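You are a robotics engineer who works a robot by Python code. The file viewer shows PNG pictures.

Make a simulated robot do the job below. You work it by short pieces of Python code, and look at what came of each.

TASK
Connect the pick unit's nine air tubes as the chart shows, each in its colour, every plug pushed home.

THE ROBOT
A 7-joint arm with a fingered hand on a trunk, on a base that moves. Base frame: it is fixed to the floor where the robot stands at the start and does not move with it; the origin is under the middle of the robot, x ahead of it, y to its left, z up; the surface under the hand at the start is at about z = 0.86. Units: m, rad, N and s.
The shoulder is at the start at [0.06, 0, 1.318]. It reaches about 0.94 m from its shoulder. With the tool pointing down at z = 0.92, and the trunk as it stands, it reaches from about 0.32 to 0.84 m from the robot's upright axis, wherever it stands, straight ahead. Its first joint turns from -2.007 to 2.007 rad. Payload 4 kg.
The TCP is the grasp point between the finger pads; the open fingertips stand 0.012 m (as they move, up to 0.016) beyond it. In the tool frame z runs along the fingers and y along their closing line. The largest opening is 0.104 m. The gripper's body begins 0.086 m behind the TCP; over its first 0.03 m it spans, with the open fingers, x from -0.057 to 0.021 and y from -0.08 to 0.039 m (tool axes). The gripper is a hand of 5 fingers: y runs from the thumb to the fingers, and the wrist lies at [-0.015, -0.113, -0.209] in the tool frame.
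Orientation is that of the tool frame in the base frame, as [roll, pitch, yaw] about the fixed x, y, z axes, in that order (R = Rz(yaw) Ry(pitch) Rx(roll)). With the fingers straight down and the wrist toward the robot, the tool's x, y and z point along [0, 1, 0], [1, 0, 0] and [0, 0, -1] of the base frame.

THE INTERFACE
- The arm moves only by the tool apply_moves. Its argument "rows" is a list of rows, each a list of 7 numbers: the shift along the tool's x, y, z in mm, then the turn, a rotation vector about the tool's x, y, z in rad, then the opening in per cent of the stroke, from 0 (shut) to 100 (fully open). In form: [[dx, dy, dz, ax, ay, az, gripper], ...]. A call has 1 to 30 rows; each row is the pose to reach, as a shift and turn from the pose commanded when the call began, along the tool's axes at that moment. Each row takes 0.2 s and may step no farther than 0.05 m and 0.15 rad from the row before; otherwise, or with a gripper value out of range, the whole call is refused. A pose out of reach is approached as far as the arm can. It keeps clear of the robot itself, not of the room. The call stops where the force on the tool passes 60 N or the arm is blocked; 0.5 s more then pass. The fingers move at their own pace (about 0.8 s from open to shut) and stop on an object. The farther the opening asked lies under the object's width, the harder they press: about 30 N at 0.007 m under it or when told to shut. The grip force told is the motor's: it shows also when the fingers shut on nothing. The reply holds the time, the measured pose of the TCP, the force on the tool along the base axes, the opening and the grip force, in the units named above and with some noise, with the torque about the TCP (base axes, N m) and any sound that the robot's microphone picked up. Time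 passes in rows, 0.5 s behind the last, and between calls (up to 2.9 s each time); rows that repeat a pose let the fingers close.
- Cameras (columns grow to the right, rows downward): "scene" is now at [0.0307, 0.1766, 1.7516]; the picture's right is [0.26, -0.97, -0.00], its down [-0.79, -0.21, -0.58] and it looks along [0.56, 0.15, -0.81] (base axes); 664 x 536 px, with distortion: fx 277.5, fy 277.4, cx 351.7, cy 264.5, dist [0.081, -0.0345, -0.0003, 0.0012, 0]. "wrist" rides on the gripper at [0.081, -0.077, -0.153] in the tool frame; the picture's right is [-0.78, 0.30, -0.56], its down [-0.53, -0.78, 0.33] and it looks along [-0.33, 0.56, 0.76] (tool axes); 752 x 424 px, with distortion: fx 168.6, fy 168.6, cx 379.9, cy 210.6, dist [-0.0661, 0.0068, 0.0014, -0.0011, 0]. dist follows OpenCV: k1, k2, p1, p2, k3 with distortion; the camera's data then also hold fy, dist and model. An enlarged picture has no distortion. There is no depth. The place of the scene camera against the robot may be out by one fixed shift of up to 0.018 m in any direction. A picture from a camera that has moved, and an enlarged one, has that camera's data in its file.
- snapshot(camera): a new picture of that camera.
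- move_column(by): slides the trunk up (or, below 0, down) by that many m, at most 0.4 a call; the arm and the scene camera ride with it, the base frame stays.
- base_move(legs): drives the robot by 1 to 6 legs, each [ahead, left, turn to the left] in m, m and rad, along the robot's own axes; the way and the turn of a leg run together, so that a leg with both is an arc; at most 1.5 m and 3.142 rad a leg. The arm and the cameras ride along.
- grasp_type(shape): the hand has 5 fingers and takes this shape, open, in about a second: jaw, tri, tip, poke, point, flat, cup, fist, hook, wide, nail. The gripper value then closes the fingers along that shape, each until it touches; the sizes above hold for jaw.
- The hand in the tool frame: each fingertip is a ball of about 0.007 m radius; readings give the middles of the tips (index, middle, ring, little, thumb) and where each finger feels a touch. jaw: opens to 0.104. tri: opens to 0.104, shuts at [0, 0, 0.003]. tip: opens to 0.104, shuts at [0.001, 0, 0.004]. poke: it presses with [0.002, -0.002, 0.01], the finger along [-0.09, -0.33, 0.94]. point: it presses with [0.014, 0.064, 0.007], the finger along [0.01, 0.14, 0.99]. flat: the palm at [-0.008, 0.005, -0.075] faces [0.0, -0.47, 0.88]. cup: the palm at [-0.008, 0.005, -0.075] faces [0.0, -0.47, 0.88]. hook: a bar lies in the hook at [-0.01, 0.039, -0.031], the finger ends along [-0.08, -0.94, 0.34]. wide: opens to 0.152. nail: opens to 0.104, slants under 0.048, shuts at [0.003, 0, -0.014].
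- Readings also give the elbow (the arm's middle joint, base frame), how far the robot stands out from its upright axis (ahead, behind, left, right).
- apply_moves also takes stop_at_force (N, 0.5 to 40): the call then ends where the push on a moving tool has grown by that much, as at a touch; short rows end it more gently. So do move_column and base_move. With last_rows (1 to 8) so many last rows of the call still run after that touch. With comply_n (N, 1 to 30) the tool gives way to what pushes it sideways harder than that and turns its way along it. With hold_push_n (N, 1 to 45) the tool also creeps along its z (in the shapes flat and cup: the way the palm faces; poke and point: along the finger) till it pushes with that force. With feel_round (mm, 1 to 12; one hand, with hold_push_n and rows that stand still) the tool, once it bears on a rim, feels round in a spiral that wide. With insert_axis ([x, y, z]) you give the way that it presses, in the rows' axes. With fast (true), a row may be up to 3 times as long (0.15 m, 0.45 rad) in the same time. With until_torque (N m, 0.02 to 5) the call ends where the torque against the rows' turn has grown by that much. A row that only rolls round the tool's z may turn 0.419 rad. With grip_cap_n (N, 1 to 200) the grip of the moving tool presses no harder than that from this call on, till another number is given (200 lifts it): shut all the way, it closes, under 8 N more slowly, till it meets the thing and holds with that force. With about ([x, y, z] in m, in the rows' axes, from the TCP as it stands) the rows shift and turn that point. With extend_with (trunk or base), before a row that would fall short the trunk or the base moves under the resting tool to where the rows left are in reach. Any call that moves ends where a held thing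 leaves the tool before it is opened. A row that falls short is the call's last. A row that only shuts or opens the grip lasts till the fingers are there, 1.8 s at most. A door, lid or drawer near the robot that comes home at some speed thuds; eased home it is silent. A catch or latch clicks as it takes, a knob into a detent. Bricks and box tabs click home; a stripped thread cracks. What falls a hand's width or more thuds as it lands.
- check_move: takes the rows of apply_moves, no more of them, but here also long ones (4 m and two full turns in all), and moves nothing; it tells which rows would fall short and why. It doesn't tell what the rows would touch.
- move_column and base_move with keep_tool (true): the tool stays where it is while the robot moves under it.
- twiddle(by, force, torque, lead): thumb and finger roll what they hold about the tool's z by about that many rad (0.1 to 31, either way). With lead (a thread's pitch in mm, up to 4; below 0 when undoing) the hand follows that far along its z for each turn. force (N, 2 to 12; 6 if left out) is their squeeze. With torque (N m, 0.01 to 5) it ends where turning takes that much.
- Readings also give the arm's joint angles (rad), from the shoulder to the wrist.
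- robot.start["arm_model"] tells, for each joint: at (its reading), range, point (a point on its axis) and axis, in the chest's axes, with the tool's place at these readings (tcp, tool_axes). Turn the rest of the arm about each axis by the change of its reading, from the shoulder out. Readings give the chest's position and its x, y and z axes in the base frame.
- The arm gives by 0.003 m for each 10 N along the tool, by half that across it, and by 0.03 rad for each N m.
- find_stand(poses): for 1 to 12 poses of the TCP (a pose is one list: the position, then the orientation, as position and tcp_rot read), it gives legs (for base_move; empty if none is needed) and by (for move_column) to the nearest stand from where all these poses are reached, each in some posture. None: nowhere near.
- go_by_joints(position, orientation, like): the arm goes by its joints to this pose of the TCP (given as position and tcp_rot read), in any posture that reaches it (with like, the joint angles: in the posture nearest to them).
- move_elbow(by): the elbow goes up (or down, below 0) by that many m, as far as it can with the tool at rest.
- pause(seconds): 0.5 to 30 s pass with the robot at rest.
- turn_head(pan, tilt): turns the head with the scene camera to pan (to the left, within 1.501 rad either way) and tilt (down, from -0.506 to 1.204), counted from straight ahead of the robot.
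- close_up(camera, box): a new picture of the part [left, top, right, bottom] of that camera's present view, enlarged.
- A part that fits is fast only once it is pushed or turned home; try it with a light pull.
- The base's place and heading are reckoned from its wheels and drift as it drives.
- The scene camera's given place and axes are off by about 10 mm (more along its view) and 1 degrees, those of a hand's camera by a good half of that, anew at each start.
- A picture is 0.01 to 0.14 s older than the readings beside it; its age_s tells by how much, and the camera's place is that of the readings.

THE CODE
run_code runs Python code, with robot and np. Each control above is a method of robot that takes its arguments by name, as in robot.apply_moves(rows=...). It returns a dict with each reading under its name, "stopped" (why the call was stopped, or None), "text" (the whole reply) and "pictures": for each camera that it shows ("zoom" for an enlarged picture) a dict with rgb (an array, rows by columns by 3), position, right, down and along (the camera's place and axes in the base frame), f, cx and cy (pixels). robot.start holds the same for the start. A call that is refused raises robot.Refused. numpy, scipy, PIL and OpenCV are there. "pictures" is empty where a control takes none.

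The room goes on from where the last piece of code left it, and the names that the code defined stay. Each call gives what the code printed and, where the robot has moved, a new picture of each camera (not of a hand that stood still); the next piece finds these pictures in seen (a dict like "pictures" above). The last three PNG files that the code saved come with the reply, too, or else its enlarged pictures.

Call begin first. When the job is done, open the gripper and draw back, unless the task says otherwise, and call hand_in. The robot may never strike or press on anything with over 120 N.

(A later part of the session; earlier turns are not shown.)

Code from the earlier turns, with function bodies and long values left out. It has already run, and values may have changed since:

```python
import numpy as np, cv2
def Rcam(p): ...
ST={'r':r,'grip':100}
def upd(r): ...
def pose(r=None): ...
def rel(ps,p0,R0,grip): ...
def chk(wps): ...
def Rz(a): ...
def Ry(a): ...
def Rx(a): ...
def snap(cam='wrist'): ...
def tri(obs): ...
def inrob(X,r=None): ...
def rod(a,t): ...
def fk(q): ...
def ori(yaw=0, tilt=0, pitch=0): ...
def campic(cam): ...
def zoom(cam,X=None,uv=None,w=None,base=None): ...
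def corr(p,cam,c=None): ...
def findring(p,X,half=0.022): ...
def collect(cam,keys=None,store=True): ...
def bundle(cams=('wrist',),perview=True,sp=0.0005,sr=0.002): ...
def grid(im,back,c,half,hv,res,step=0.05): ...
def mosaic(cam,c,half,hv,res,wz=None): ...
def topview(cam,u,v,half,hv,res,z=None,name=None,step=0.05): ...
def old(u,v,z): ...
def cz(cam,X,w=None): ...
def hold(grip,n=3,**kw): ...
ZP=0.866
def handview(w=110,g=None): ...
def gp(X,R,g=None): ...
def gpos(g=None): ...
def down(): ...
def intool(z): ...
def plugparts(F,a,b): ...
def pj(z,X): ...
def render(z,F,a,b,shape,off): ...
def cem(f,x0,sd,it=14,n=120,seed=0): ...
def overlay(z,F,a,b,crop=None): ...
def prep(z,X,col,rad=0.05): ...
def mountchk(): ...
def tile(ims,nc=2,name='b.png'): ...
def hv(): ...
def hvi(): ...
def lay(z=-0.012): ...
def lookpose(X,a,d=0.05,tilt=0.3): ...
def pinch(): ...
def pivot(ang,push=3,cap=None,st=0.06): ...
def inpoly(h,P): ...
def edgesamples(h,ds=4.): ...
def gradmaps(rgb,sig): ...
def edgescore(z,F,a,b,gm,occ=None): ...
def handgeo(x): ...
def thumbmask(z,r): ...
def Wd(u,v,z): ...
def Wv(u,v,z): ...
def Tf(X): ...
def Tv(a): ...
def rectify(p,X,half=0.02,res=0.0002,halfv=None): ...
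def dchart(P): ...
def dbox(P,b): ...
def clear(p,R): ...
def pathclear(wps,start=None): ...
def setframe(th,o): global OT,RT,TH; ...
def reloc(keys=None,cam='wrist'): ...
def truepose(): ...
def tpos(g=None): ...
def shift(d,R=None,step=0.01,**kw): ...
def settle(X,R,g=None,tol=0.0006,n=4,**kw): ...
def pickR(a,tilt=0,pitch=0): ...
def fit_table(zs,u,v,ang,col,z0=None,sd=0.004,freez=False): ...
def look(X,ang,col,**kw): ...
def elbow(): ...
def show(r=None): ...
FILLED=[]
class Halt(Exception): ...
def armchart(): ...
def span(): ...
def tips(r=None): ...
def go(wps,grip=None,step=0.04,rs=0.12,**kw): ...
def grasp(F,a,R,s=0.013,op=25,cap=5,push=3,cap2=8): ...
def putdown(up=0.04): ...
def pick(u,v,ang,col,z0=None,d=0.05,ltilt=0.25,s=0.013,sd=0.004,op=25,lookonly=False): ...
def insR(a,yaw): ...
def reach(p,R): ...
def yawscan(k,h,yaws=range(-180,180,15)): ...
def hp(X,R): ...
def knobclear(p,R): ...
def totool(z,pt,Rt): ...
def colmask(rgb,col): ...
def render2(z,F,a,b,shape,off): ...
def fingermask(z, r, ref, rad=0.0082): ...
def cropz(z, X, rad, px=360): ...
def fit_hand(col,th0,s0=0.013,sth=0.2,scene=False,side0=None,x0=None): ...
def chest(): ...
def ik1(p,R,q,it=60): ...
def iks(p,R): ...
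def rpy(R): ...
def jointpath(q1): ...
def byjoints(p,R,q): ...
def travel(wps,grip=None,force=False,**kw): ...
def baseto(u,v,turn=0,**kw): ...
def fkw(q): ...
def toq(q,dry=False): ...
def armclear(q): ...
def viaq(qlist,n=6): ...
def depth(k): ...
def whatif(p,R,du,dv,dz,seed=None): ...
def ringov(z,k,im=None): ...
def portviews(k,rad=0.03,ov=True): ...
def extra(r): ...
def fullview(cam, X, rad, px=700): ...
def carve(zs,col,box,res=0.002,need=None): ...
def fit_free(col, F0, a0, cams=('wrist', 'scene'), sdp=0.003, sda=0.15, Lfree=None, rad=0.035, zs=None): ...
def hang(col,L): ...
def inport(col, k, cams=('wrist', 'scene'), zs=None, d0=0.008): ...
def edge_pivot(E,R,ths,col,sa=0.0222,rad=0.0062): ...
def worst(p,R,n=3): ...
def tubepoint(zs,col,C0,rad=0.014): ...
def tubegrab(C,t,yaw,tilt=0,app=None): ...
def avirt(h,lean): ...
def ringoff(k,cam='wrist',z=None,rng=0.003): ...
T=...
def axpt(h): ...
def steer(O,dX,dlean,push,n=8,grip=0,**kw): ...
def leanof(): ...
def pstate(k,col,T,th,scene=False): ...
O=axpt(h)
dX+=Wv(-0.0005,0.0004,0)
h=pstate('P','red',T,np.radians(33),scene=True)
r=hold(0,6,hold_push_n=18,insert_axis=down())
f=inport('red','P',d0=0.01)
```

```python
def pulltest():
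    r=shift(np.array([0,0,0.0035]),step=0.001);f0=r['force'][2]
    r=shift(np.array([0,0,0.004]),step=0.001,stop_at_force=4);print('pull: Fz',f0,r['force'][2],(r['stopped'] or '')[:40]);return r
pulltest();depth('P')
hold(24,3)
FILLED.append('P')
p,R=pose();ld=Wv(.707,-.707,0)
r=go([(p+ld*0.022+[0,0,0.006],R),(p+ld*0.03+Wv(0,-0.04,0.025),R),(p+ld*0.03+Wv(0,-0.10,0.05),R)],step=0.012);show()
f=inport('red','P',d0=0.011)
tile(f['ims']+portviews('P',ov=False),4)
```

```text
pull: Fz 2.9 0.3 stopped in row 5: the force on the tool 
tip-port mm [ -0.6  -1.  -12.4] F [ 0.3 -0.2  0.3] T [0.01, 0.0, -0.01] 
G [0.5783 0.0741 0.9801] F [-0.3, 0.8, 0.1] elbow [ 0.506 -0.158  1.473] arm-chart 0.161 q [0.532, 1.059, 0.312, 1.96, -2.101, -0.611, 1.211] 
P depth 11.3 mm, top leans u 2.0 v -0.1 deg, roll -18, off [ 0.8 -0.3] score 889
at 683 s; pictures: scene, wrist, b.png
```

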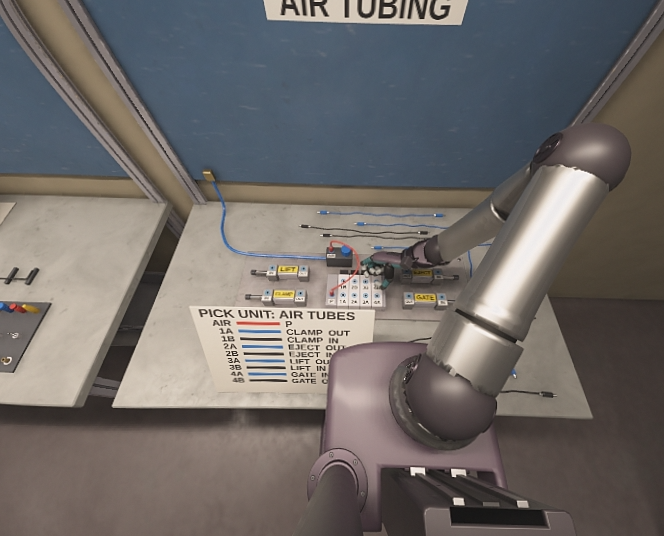

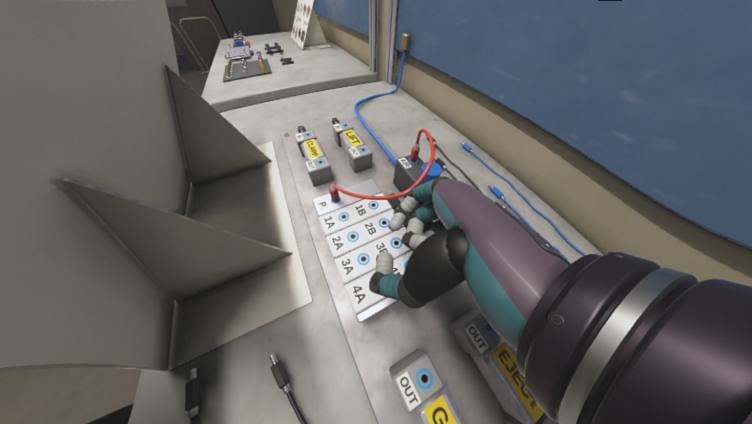

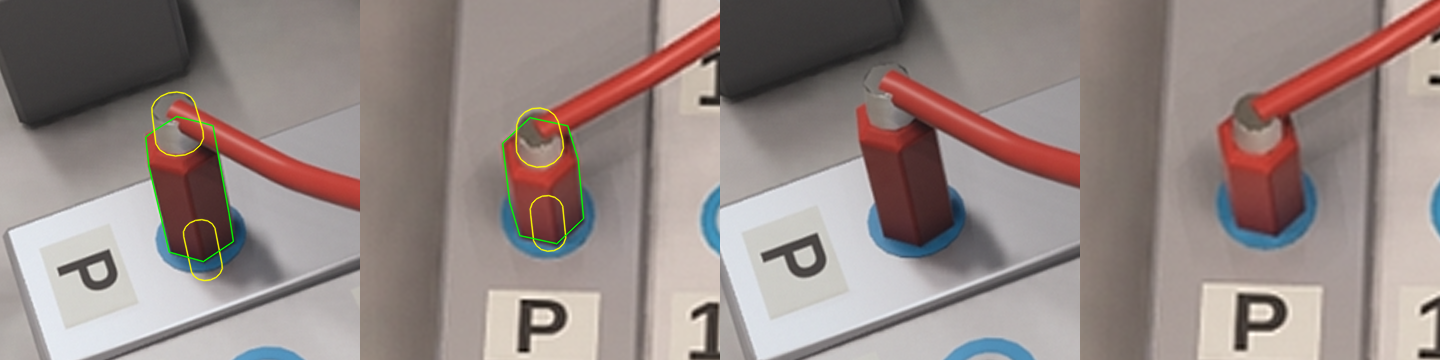

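```python
travel([gp(Wd(.62,-.08,1.03),ori(0.9,0.2)),gp(Wd(.78,-.25,1.0),ori(1.57,-0.25))],grip=45);show();upd(robot.pause(seconds=0.5))
z1=fullview('wrist',Wd(.80,-.29,.866),0.07)
im,back=topview('scene',.62,-.05,0.40,0.52,0.001)
tile([z1['rgb']],1)
```

```text
G [ 0.7789 -0.2501  1.0008] F [0.2, -0.1, -0.4] elbow [ 0.513 -0.205  1.4  ] arm-chart 0.214 q [0.642, 1.288, 0.045, 0.908, -2.496, -1.258, 0.562]
at 688 s; pictures: scene, wrist, scene_top.png, b.png
```

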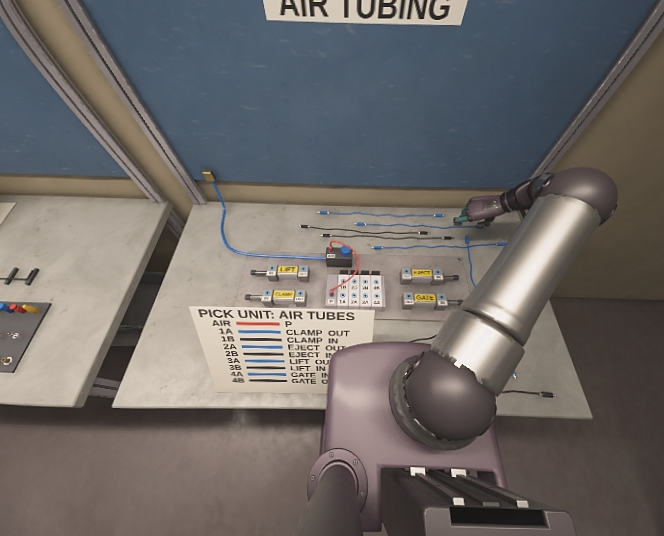

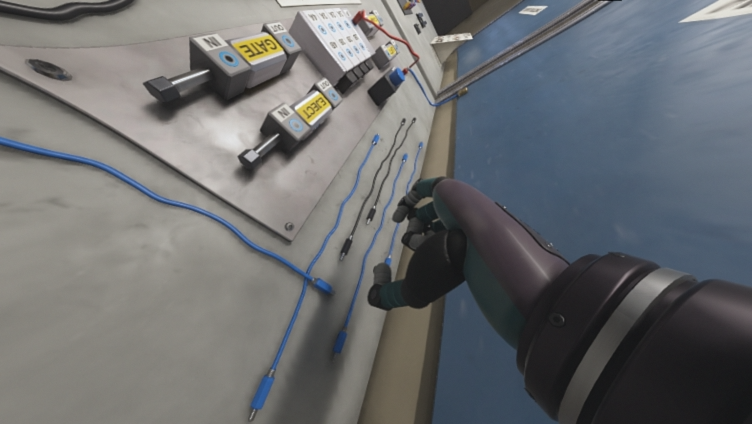

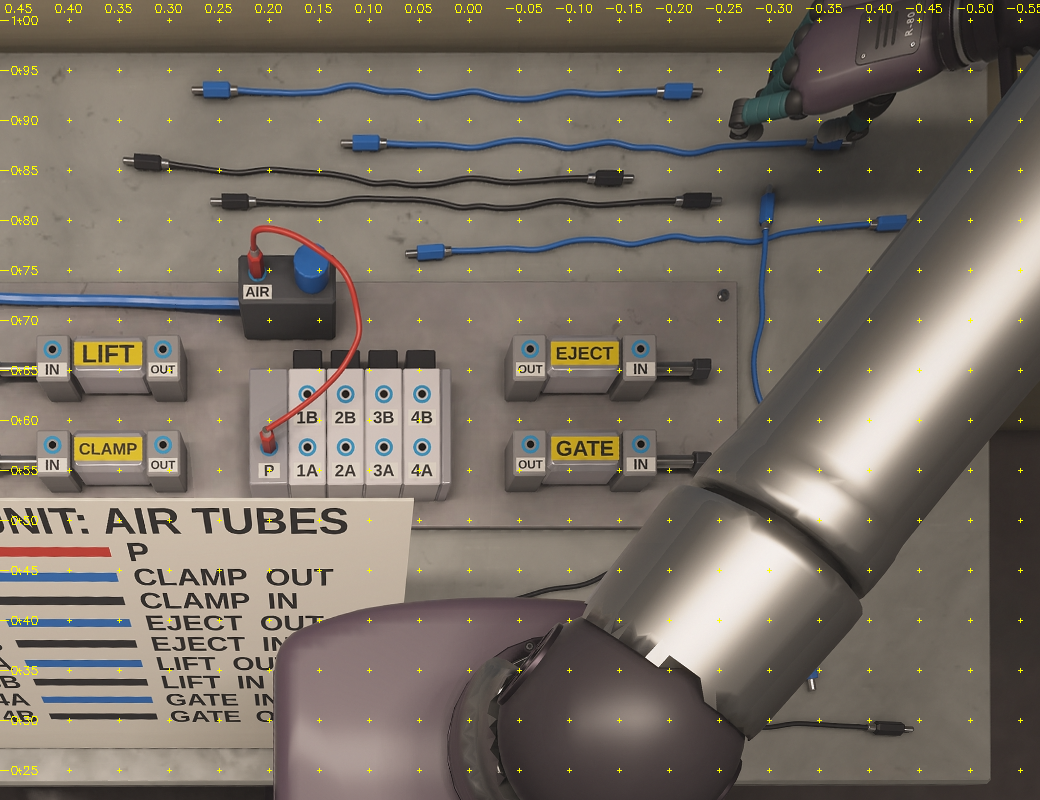

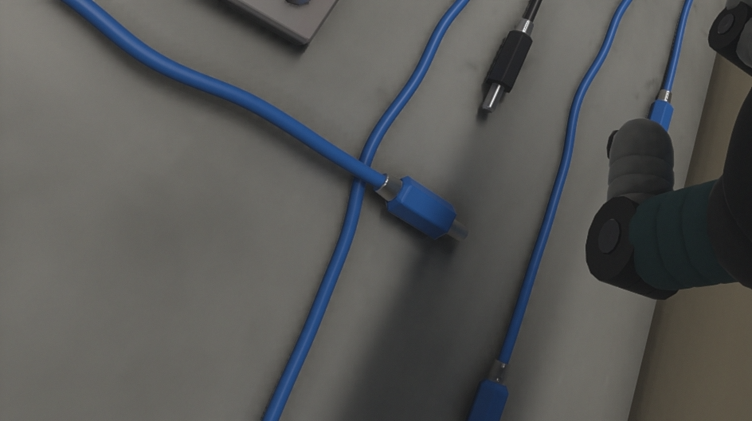

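```python
print(ST['r'].get('robot x, y, heading'),Tf(np.array(ST['r']['chest position'])),[ (k,v) for k,v in ST['r'].items() if 'stand' in k.lower()])
print([ (j['range']) for j in robot.start['arm_model']['joints']] if 'joints' in robot.start['arm_model'] else robot.start['arm_model'].keys())
for X,ang in ((Wd(.355,-.335,ZP),185),(Wd(.811,-.298,ZP),0)):
    a=Wv(np.cos(np.radians(ang)),np.sin(np.radians(ang)),0);R=pickR(a);p,_=gp(X,R)
    print(ang,'reach %.3f'%reach(p,R));print(np.round(iks(p,R),2))
    print(chk([(p+[0,0,.1],R),(p,R)])[:300])
```

```text
[0.1552, 0.0929, 0.537] [ 0.1843 -0.004   1.3025] [('stands out', [0.648, 0.276, 0.276, 0.428])]
dict_keys(['at', 'range', 'point', 'axis', 'slides', 'tcp', 'tool_axes'])
185 reach 0.338
[[ 1.15  1.3  -0.04  2.14  0.2  -0.92  0.16]]
every row is in reach
fingertips at the last pose, as now bent (base frame): [[0.497, -0.132, 0.865], [0.468, -0.109, 0.898], [0.453, -0.116, 0.906], [0.443, -0.121, 0.912], [0.46, -0.082, 0.865]]
0 reach 0.753
[]
would fall short: row 1, 2 (row 1: joint 4 at its end (1 is at the shoulder); short by 0.019 m and 0.07 rad; no clear posture reaches the last pose from here; it does with the base 0.1 m ahead and 0.0 to the left and the trunk moved by -0.15; it does with the tool turned by [-0.122, -0.506, 0.0] rad
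at 688 s; pictures: scene, wrist
```

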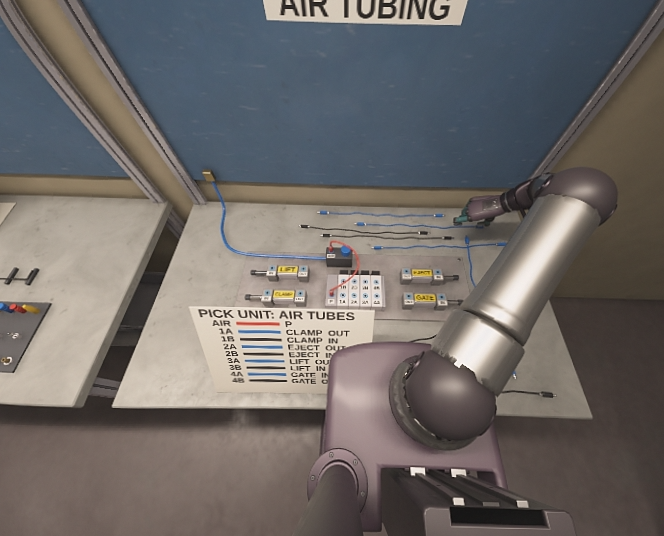

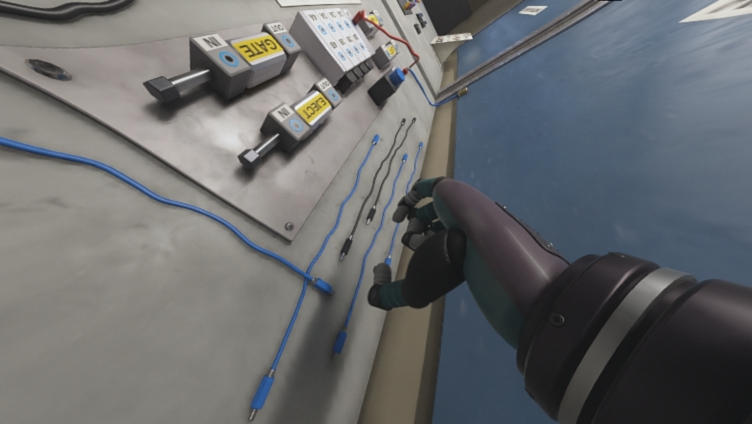

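```python
print(np.round(robot.start['arm_model']['range'],2).tolist())
travel([gp(Wd(.66,-.30,1.03),ori(0.5,0)),gp(Wd(.50,-.33,1.0),ori(-0.6,0)),gp(Wd(.39,-.32,.97),ori(-1.48,-0.2))],grip=45);show()
pick(.357,-.336,188,'blue',sd=0.008,lookonly=True);show()
```

```text
[[-1.95, 1.95], [-0.31, 2.71], [-2.57, 2.57], [0.03, 2.65], [-2.86, 2.86], [-2.01, 2.01], [-3.0, 3.0]]
G [ 0.3899 -0.3185  0.9709] F [-0.6, 0.4, -0.1] elbow [ 0.509 -0.125  1.489] arm-chart 0.217 q [0.428, 0.998, -0.461, 2.29, 0.492, -0.463, 0.311] 
fit mid [ 0.3548 -0.3387  0.866 ] ang 189.1 el 0.0 score 0.94 398
G [ 0.3655 -0.3147  0.9104] F [0.2, 1.1, 0.3] elbow [ 0.399 -0.294  1.414] arm-chart 0.218 q [1.072, 1.236, -0.236, 2.272, -0.218, -1.068, 0.62]
at 700 s; pictures: scene, wrist, b.png
```

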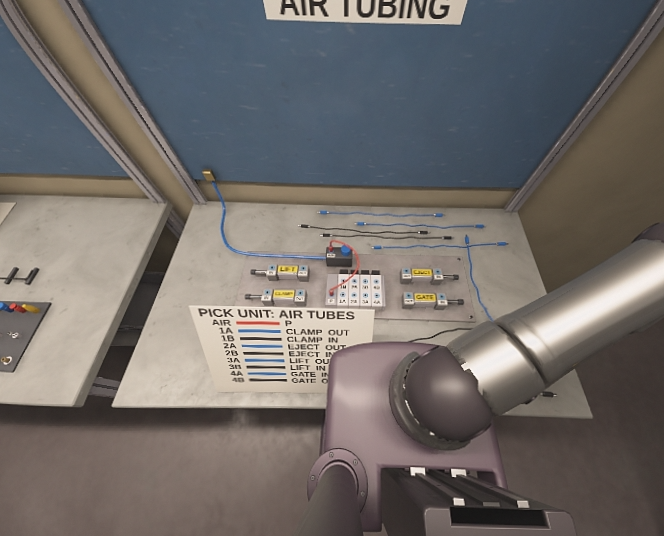

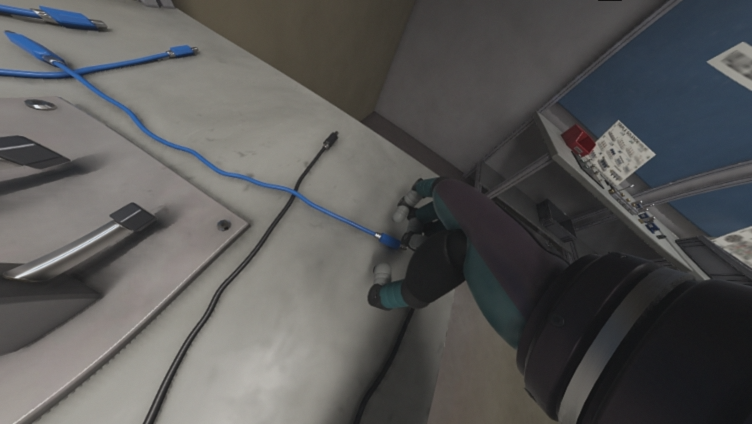

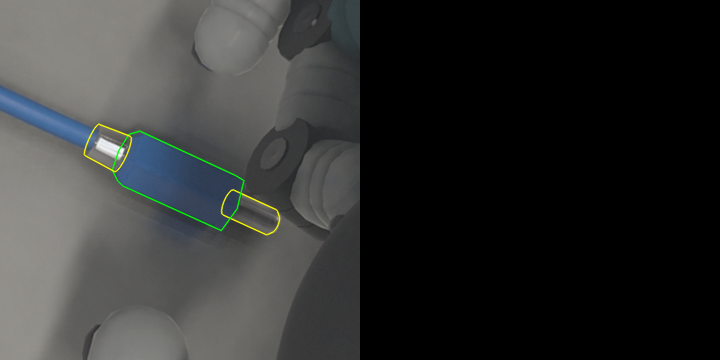

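```python
def take(col,s=0.013,op=25,mirror=False):
    F,a,b=ST['lk'];R=pickR(-a if mirror else a);ims=[]
    travel([gp(F-s*a+[0,0,0.028],R)],grip=op)
    try: grasp(F,a,R,s=s,op=op)
    finally: ims.append(hvi());tile(ims,4)
    if not mirror:
        h=fit_hand(col,1.65,s0=s);ims[-1]=h['im'];ST['h']=h
    tile(ims,4);return ims
ims=take('blue')
travel([gp(Wd(.42,-.33,.98),ori(-1.2,0)),gp(Wd(.58,-.31,1.18),ori(-0.6,0)),gp(Wd(.73,-.29,1.30),ori(0,0)),gp(Wd(.78,-.27,1.39),ori(0.2,0))]);span();show()
tile(ims+[hvi()],4)
```

```text
w 0.011 gf 5.0 F [0.3, -0.2, 1.5] i [3.0, 10.7, -13.8] t [2.0, -14.2, -15.0] touch [3.9, 7.0, -11.9] [2.9, -8.4, -12.7] 
G-C [-1.8  1.3  2.1]
w 0.0077 gf 4.7 F [-0.4, 0.3, 0.7] i [3.7, 10.0, -14.0] t [3.0, -13.1, -14.6] touch [4.2, 5.8, -13.0] [3.7, -7.7, -13.1] 
w 0.0073 gf 8.1 F [-0.2, 0.2, 0.2] i [4.6, 8.9, -13.7] t [3.0, -13.1, -14.6] touch [3.9, 5.2, -11.8] [2.7, -8.0, -13.0] 
hand fit: s 12.9 theta 93.2 side 2.3 roll 19.5 off [-0.2  0.3  3.7] tip [-21.3  -0.8 -11.9] score 479 spread 1.3mm 
G [ 0.7791 -0.267   1.3895] F [-0.5, -0.8, -0.6] elbow [ 0.328 -0.246  1.538] arm-chart 0.218 q [1.229, 0.822, 1.302, 1.098, -0.546, 1.11, -0.417]
at 719 s; pictures: scene, wrist, b.png
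```

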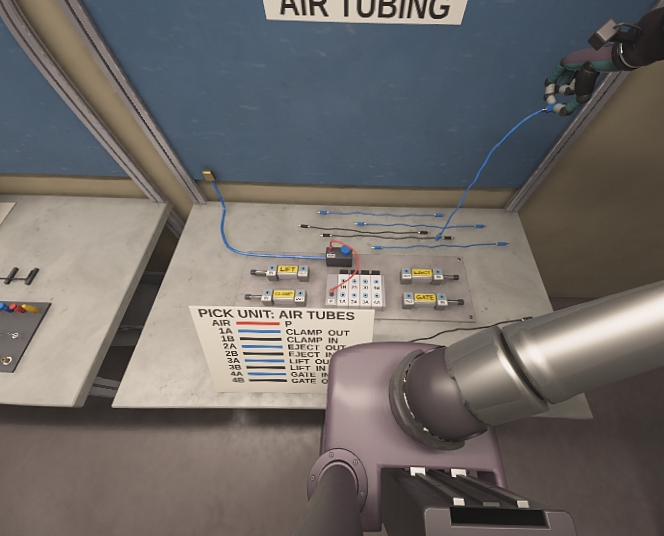

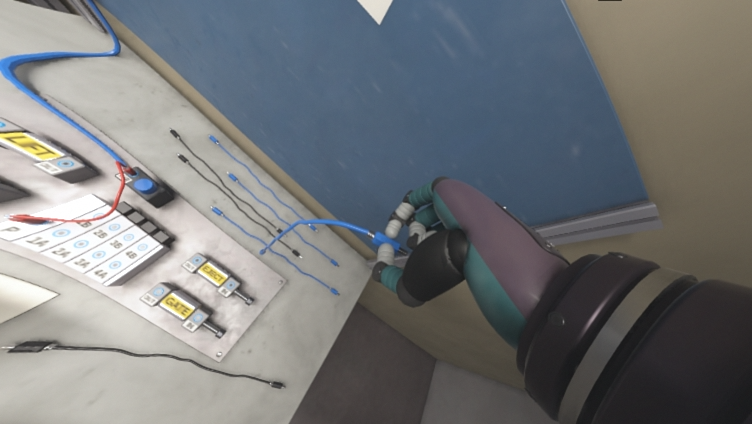

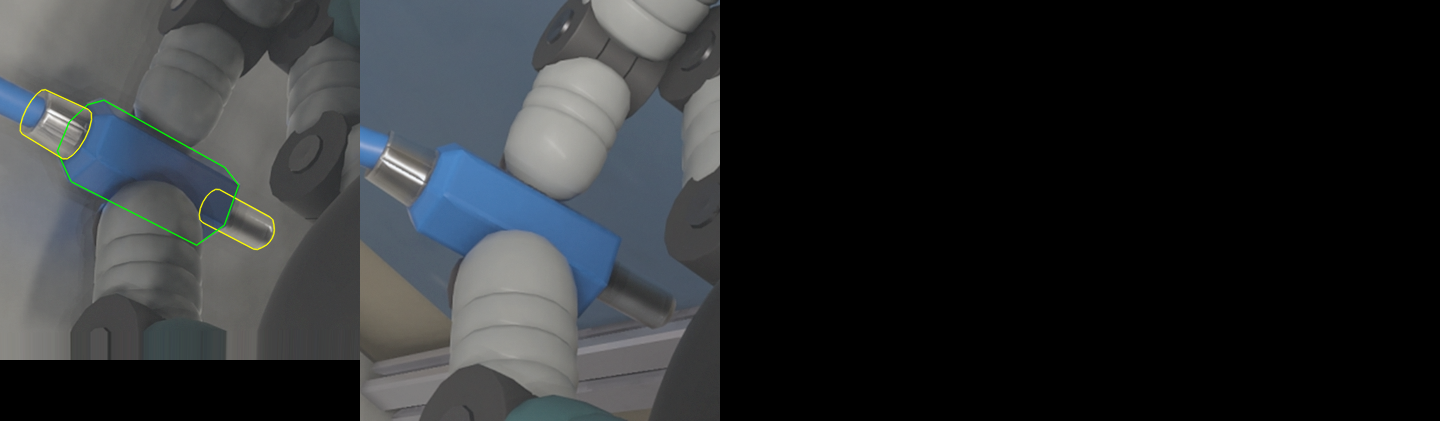

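```python
upd(robot.pause(seconds=1.5))
zs_=corr(campic('scene'),'scene');zw=corr(campic('wrist'),'wrist')
X=Wd(.75,-.17,.95)
z1=fullview('wrist',X,0.12);z2=fullview('scene',X,0.12)
tile([z1['rgb'],z2['rgb']],2)
g=carve([z1,z2],'blue',(.62,.9,-.32,-.04,.89,1.10),res=0.002)
for zz in np.arange(.89,1.1,.015):
    m=g[(g[:,2]>=zz)&(g[:,2]<zz+.015)]
    if len(m): print(round(zz,3),np.median(m,0).round(3),len(m),m.std(0).round(3))
```

```text
0.89 [ 0.848 -0.17   0.898] 387 [0.075 0.045 0.004]
0.905 [ 0.78  -0.168  0.912] 719 [0.1   0.053 0.004]
0.92 [ 0.822 -0.174  0.928] 596 [0.076 0.04  0.005]
0.935 [ 0.854 -0.17   0.942] 516 [0.036 0.025 0.004]
0.95 [ 0.85  -0.166  0.956] 1013 [0.025 0.031 0.004]
0.965 [ 0.84  -0.17   0.972] 506 [0.028 0.023 0.004]
0.98 [ 0.826 -0.17   0.986] 416 [0.028 0.027 0.005]
0.995 [ 0.764 -0.2    1.004] 657 [0.024 0.049 0.004]
1.01 [ 0.76  -0.184  1.016] 802 [0.021 0.074 0.005]
1.025 [ 0.756 -0.18   1.028] 187 [0.033 0.069 0.004]
1.04 [ 0.752 -0.178  1.048] 193 [0.066 0.049 0.004]
1.055 [ 0.75  -0.176  1.062] 173 [0.056 0.034 0.004]
1.07 [ 0.746 -0.126  1.08 ] 409 [0.021 0.047 0.004]
1.085 [ 0.744 -0.172  1.09 ] 245 [0.023 0.053 0.004]
1.1 [ 0.747 -0.18   1.1  ] 18 [0.029 0.016 0.   ]
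at 724 s; pictures: scene, wrist, b.png
```

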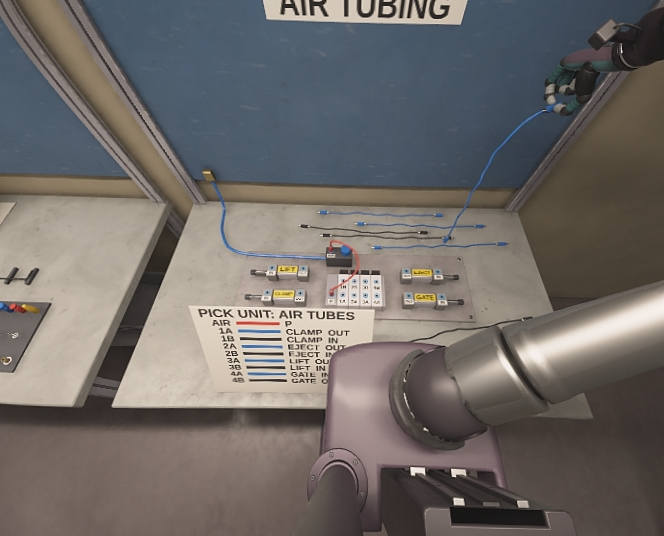

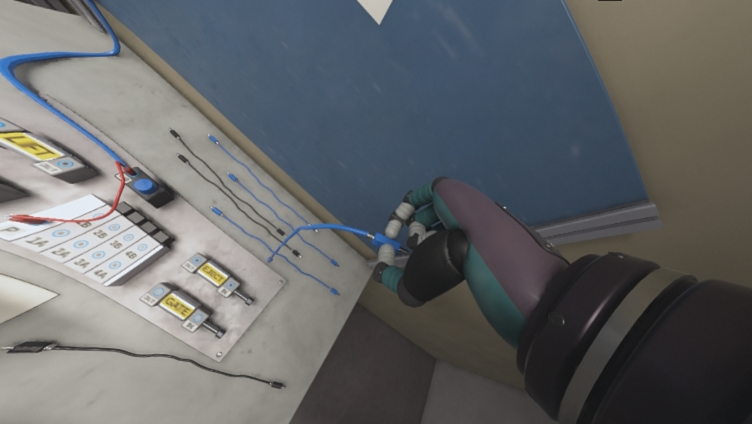

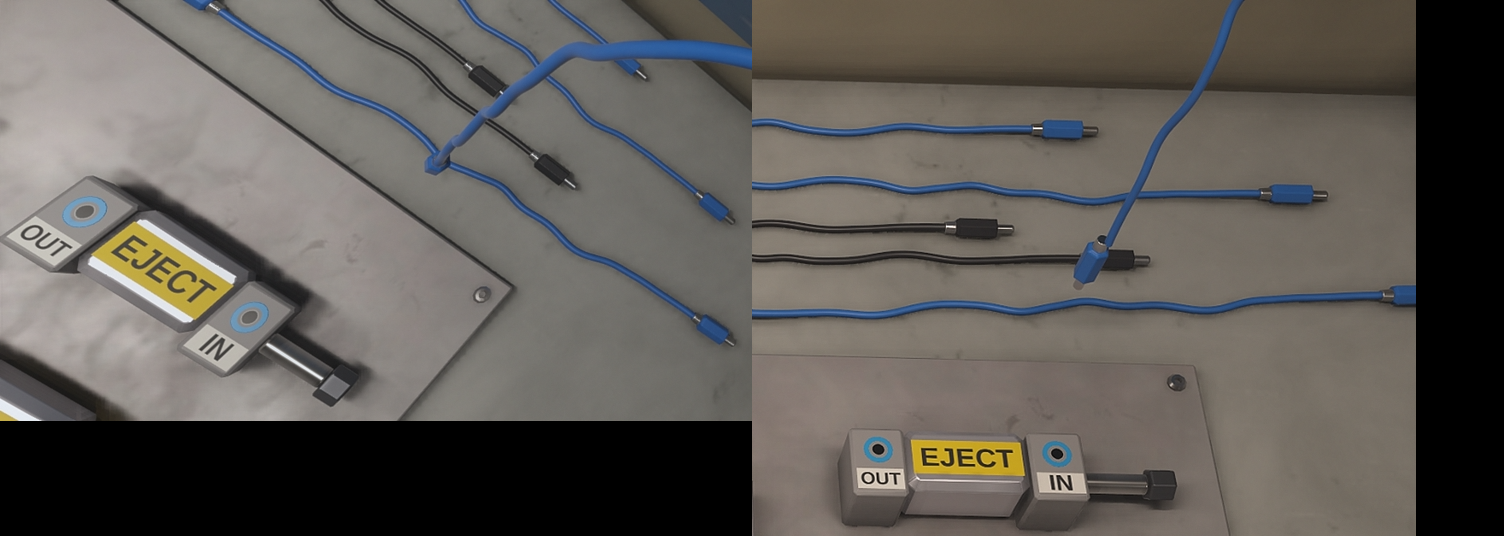

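```python
def tri2(obs):
    A=np.zeros((3,3));b=np.zeros(3)
    for z,uv in obs:
        Rc=np.array([z['right'],z['down'],z['along']]);d=Rc.T@np.array([(uv[0]-z['cx'])/z['f'],(uv[1]-z['cy'])/z['f'],1]);d/=np.linalg.norm(d)
        M=np.eye(3)-np.outer(d,d);A+=M;b+=M@z['position']
    return np.linalg.solve(A,b)
P=tri2([(z1,(436,163)),(z2,(1090-752,263))]);print(Tf(P),Tf(gpos()),pj(z1,P[None]),pj(z2,P[None]))
pt,Rt=truepose();print('in tool',Rt.T@(P-gpos()))
for X,y in ((Wd(.80,0,1.37),0.2),(Wd(.82,.30,1.36),0.4),(Wd(.82,.32,1.27),0.5)):
    p,R=gp(X,ori(y,0));print(reach(p,R),whatif(p,R,0,0,0),whatif(p,R,0,0,0.15))
```

```text
[ 0.7572 -0.171   0.9548] [ 0.7795 -0.2671  1.3892] [[437.2382 173.5689]] [[328.3247 255.876 ]]
in tool [ 0.0994 -0.0024  0.4342]
0.5240116875177023 (array([ 0.56,  0.37,  0.65,  1.45, -0.13,  0.75, -0.16]), np.float64(0.0), (array([ 0.349, -0.072,  1.626]), np.float64(0.217))) (array([ 0.48,  0.53,  0.53,  1.68, -0.24,  0.36, -0.1 ]), np.float64(0.0), (array([ 0.4  , -0.087,  1.751]), np.float64(0.334)))
0.5962003369399387 (array([-0.26,  0.6 ,  0.37,  1.11, -0.36,  0.84,  0.25]), np.float64(0.0), (array([0.433, 0.046, 1.589]), np.float64(0.217))) (array([-0.29,  0.73,  0.28,  1.34, -0.47,  0.48,  0.39]), np.float64(0.0), (array([0.464, 0.062, 1.712]), np.float64(0.334)))
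0.5738685997592656 (array([-0.29,  0.69,  0.33,  1.22, -0.33,  0.62,  0.18]), np.float64(0.0), (array([0.456, 0.058, 1.57 ]), np.float64(0.217))) (array([-0.32,  0.89,  0.26,  1.34, -0.52,  0.31,  0.36]), np.float64(0.0), (array([0.501, 0.081, 1.67 ]), np.float64(0.334)))
at 727 s; pictures: none, as the robot has not moved
```

```python
R=ori(0.25,0);xo=R[:,0]*0.10
D=Wd(.815,.42,.86);G0=D-xo
travel([gp(Wd(.83,-.1,1.39),R),gp(G0+[0,0,.53],R)],step=0.02);upd(robot.pause(seconds=4));show()
travel([gp(G0+[0,0,.455],R)],step=0.008)
travel([gp(G0+Wv(-.035,0,.42),R),gp(Wd(.73,.31,1.18),R),gp(Wd(.65,.30,1.07),ori(0.35,0))],step=0.012);span();show()
z2=fullview('scene',Wd(.70,.33,.9),0.22);z1=fullview('wrist',Wd(.78,.40,.87),0.10)
tile([z2['rgb'],z1['rgb']],2)
```

```text
G [0.8387 0.3212 1.3904] F [0.4, -0.6, -0.3] elbow [0.486 0.031 1.551] arm-chart 0.215 q [-0.129, 0.77, 0.885, 0.901, -0.93, 1.119, 0.607] 
G [0.6498 0.3014 1.0708] F [-0.2, 0.2, -0.2] elbow [0.479 0.055 1.55 ] arm-chart 0.127 q [-0.23, 0.768, 0.543, 1.946, -1.946, 0.497, 1.991]
at 752 s; pictures: scene, wrist, b.png
```

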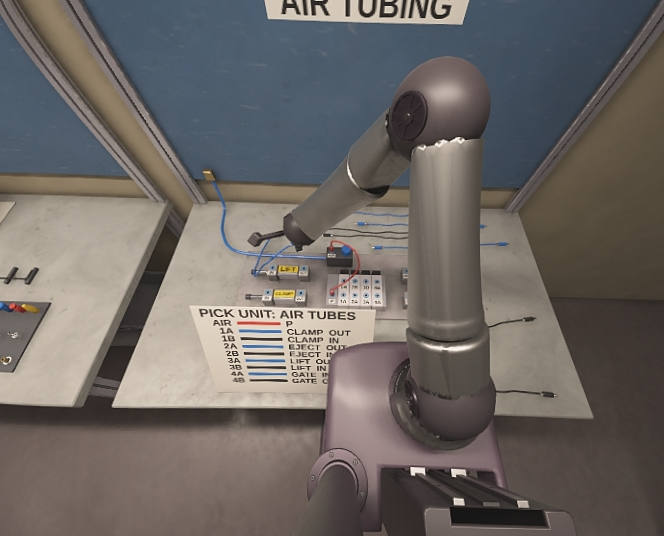

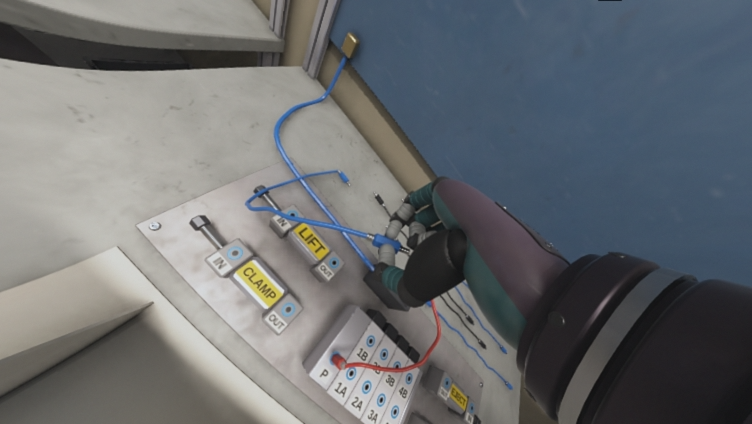

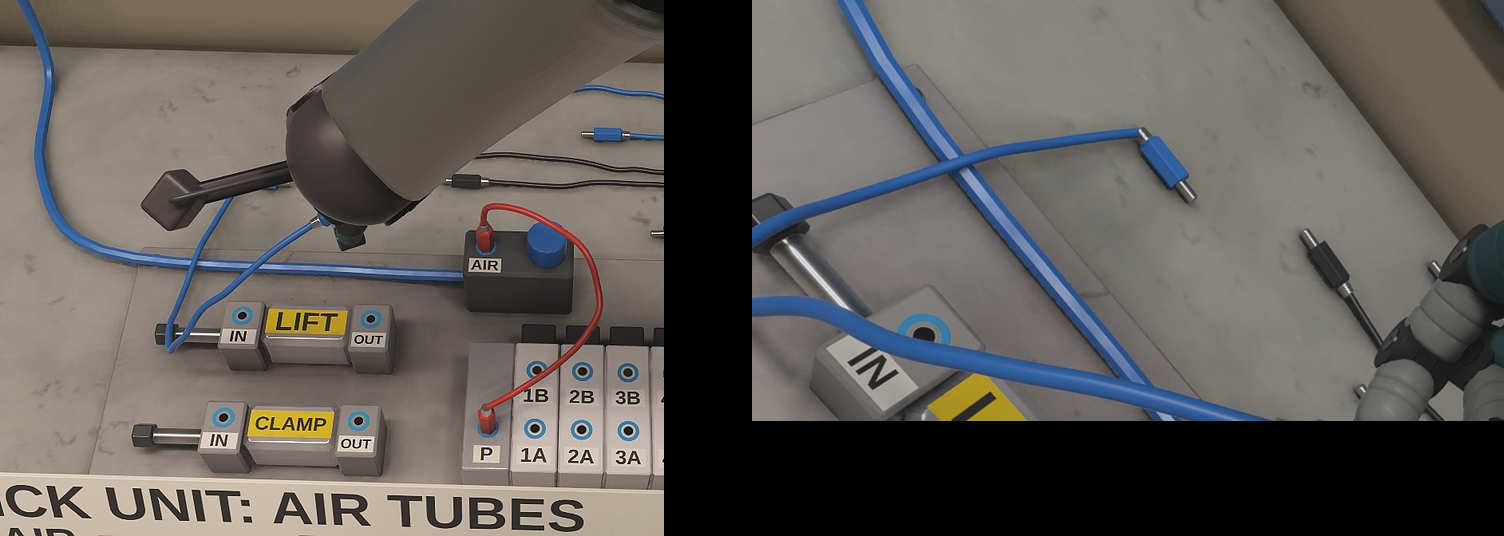

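```python
R=ori(np.pi/2,0)
travel([gp(Wd(.62,.30,1.02),ori(0.9,0)),gp(Wd(.587,.298,.95),R)],step=0.02);span();show()
ST['h']=fit_hand('blue',1.7,s0=.013);ims=[ST['h']['im']]
ringoff('LO');ringoff('CI')
tile(ims+portviews('CO'),4)
print(clear(*gp(Wd(.582,.298,.908),R)))
```

```text
G [0.587  0.2968 0.9493] F [-0.5, 0.5, 0.4] elbow [ 0.566 -0.009  1.433] arm-chart 0.109 q [0.024, 1.176, 0.611, 1.806, -2.436, -0.11, 1.07] 
hand fit: s 11.9 theta 111.8 side -1.5 roll 31.9 off [-1.9 -1.5  4.9] tip [-19.8  -3.6 -18.4] score 477 spread 0.1mm 
ring LO wrist off mm -1.1 -2.0 score 19.6
ring CI wrist off mm -0.7 -2.3 score 65.6
{'chart': 0.054, 'wall': 0.315, 'table': 0.042, 'unit': 0.006, 'plugs': 0.041}
at 756 s; pictures: scene, wrist, b.png
```

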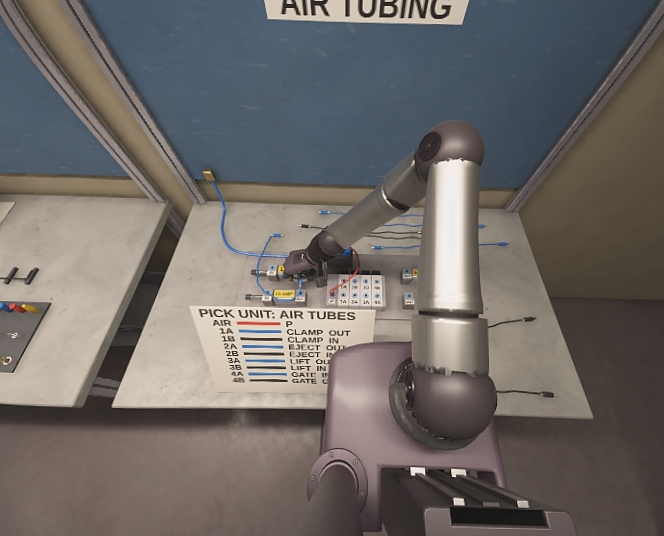

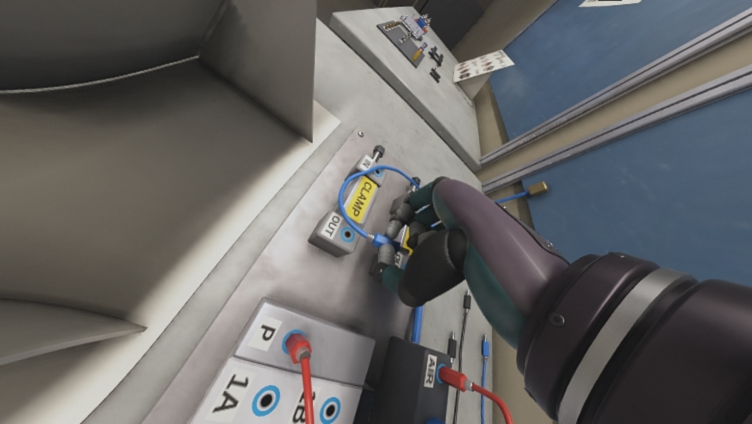

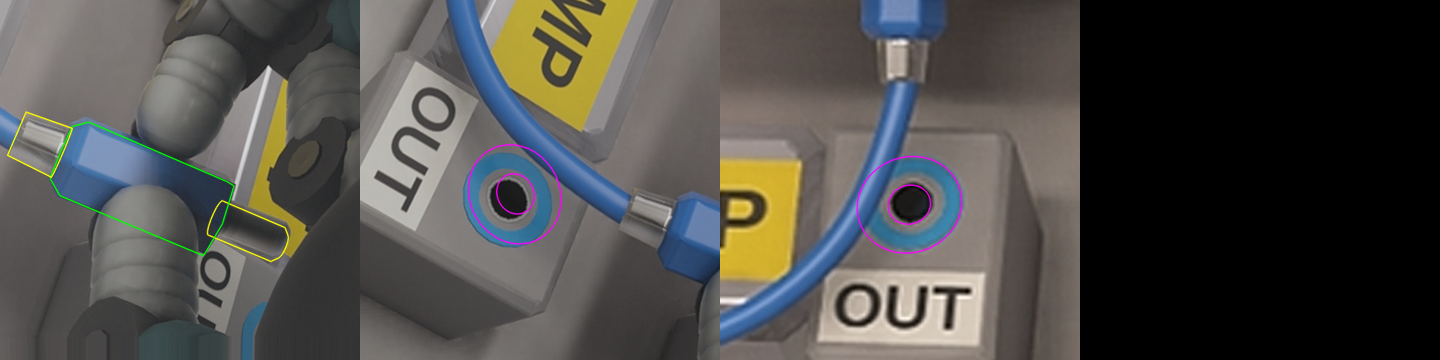

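```python
off,scr=ringoff('CO')
E=Wd(.5675,.298,.9145)+off
ims=edge_pivot(E,R,[35],'blue',sa=.0298,rad=.004);show()
tile(ims+[hvi()]+portviews('CO',ov=False),4)
```

```text
ring CO wrist off mm -0.8 -1.7 score 89.5
w 0.007 gf 8.2 F [2.2, 1.1, 1.3] i [4.6, 8.9, -13.7] t [3.0, -12.4, -14.9] touch [1.7, 3.7, -13.4] [1.9, -7.8, -12.7] 
edge in tool [ 13.5  -1.3 -13.1] aim [ 13.5   0.  -12.4]
hand fit: s 18.2 theta 58.1 side -8.0 roll 6.8 off [-0.7  0.  -1.2] tip [-22.4  -5.9   0.3] score 297 spread 0.7mm 
G [0.5791 0.2994 0.9075] F [2.2, 1.1, 1.3] elbow [ 0.582 -0.014  1.39 ] arm-chart 0.103 q [0.04, 1.312, 0.627, 1.756, -2.44, -0.059, 0.993]
at 763 s; pictures: scene, wrist, b.png
```

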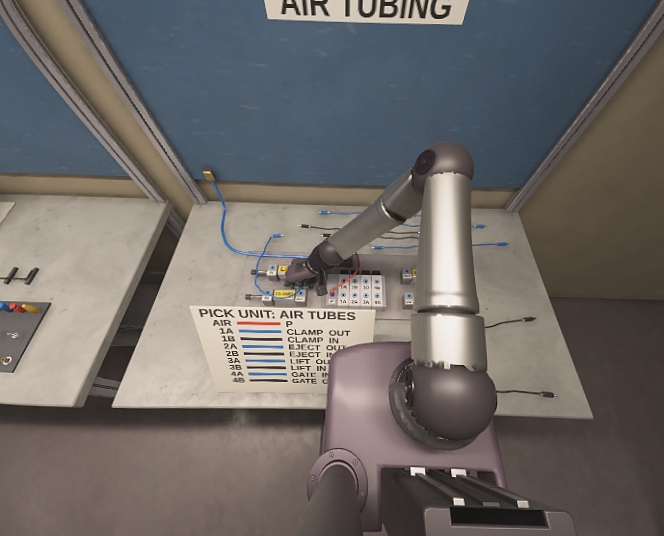

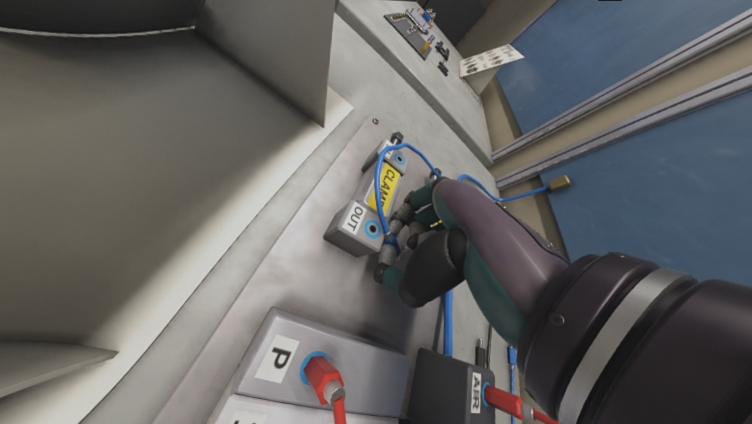

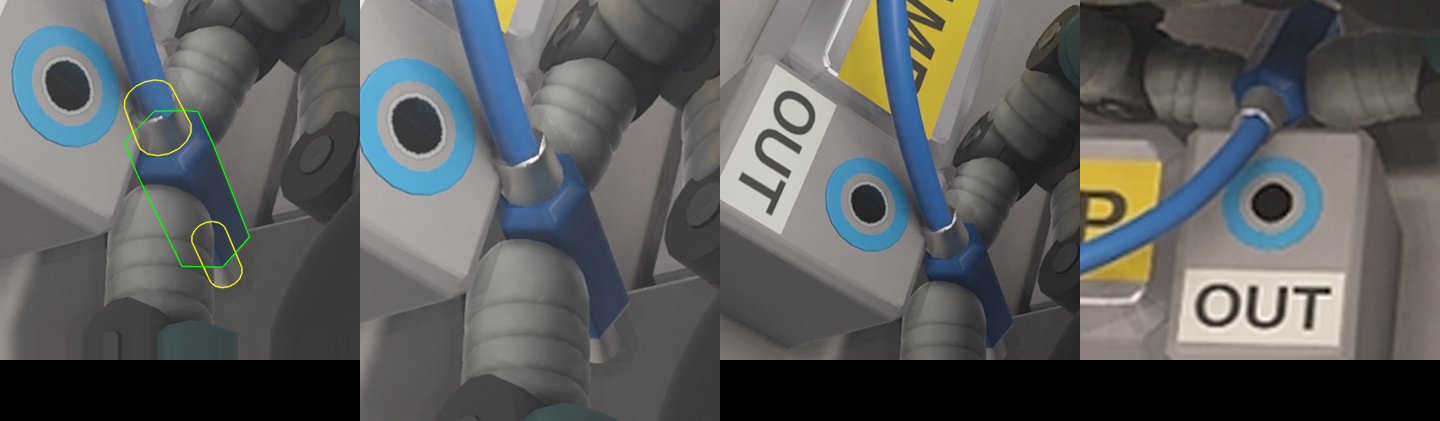

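```python
shift(Wv(0.005,0,0),step=0.003);shift(Wv(0.003,0,0.05),step=0.012);span()
h=fit_hand('blue',1.05,s0=.018,scene=True);ST['h']=h
X=Wd(.62,.16,.96)
z1=fullview('wrist',X,0.10);z2=fullview('scene',X,0.11)
g=carve([z1,z2],'red',(.55,.72,.08,.22,.92,1.03),res=0.0015)
for uu in np.arange(.555,.72,.012):
    m=g[(g[:,0]>=uu)&(g[:,0]<uu+.012)]
    if len(m): print(round(uu,3),np.median(m,0).round(3),len(m),m.std(0).round(3))
tile(h['ims']+[z1['rgb'],z2['rgb']],2)
```

```text
hand fit: s 19.5 theta 60.4 side -7.3 roll 6.7 off [-0.2  1.6  0.1] tip [-24.2  -4.4   1.3] score 527 spread 3.8mm [0.4 1.2]
0.555 [0.56  0.181 0.953] 957 [0.003 0.008 0.013]
0.567 [0.569 0.169 0.947] 175 [0.002 0.004 0.006]
at 766 s; pictures: scene, wrist, b.png
```

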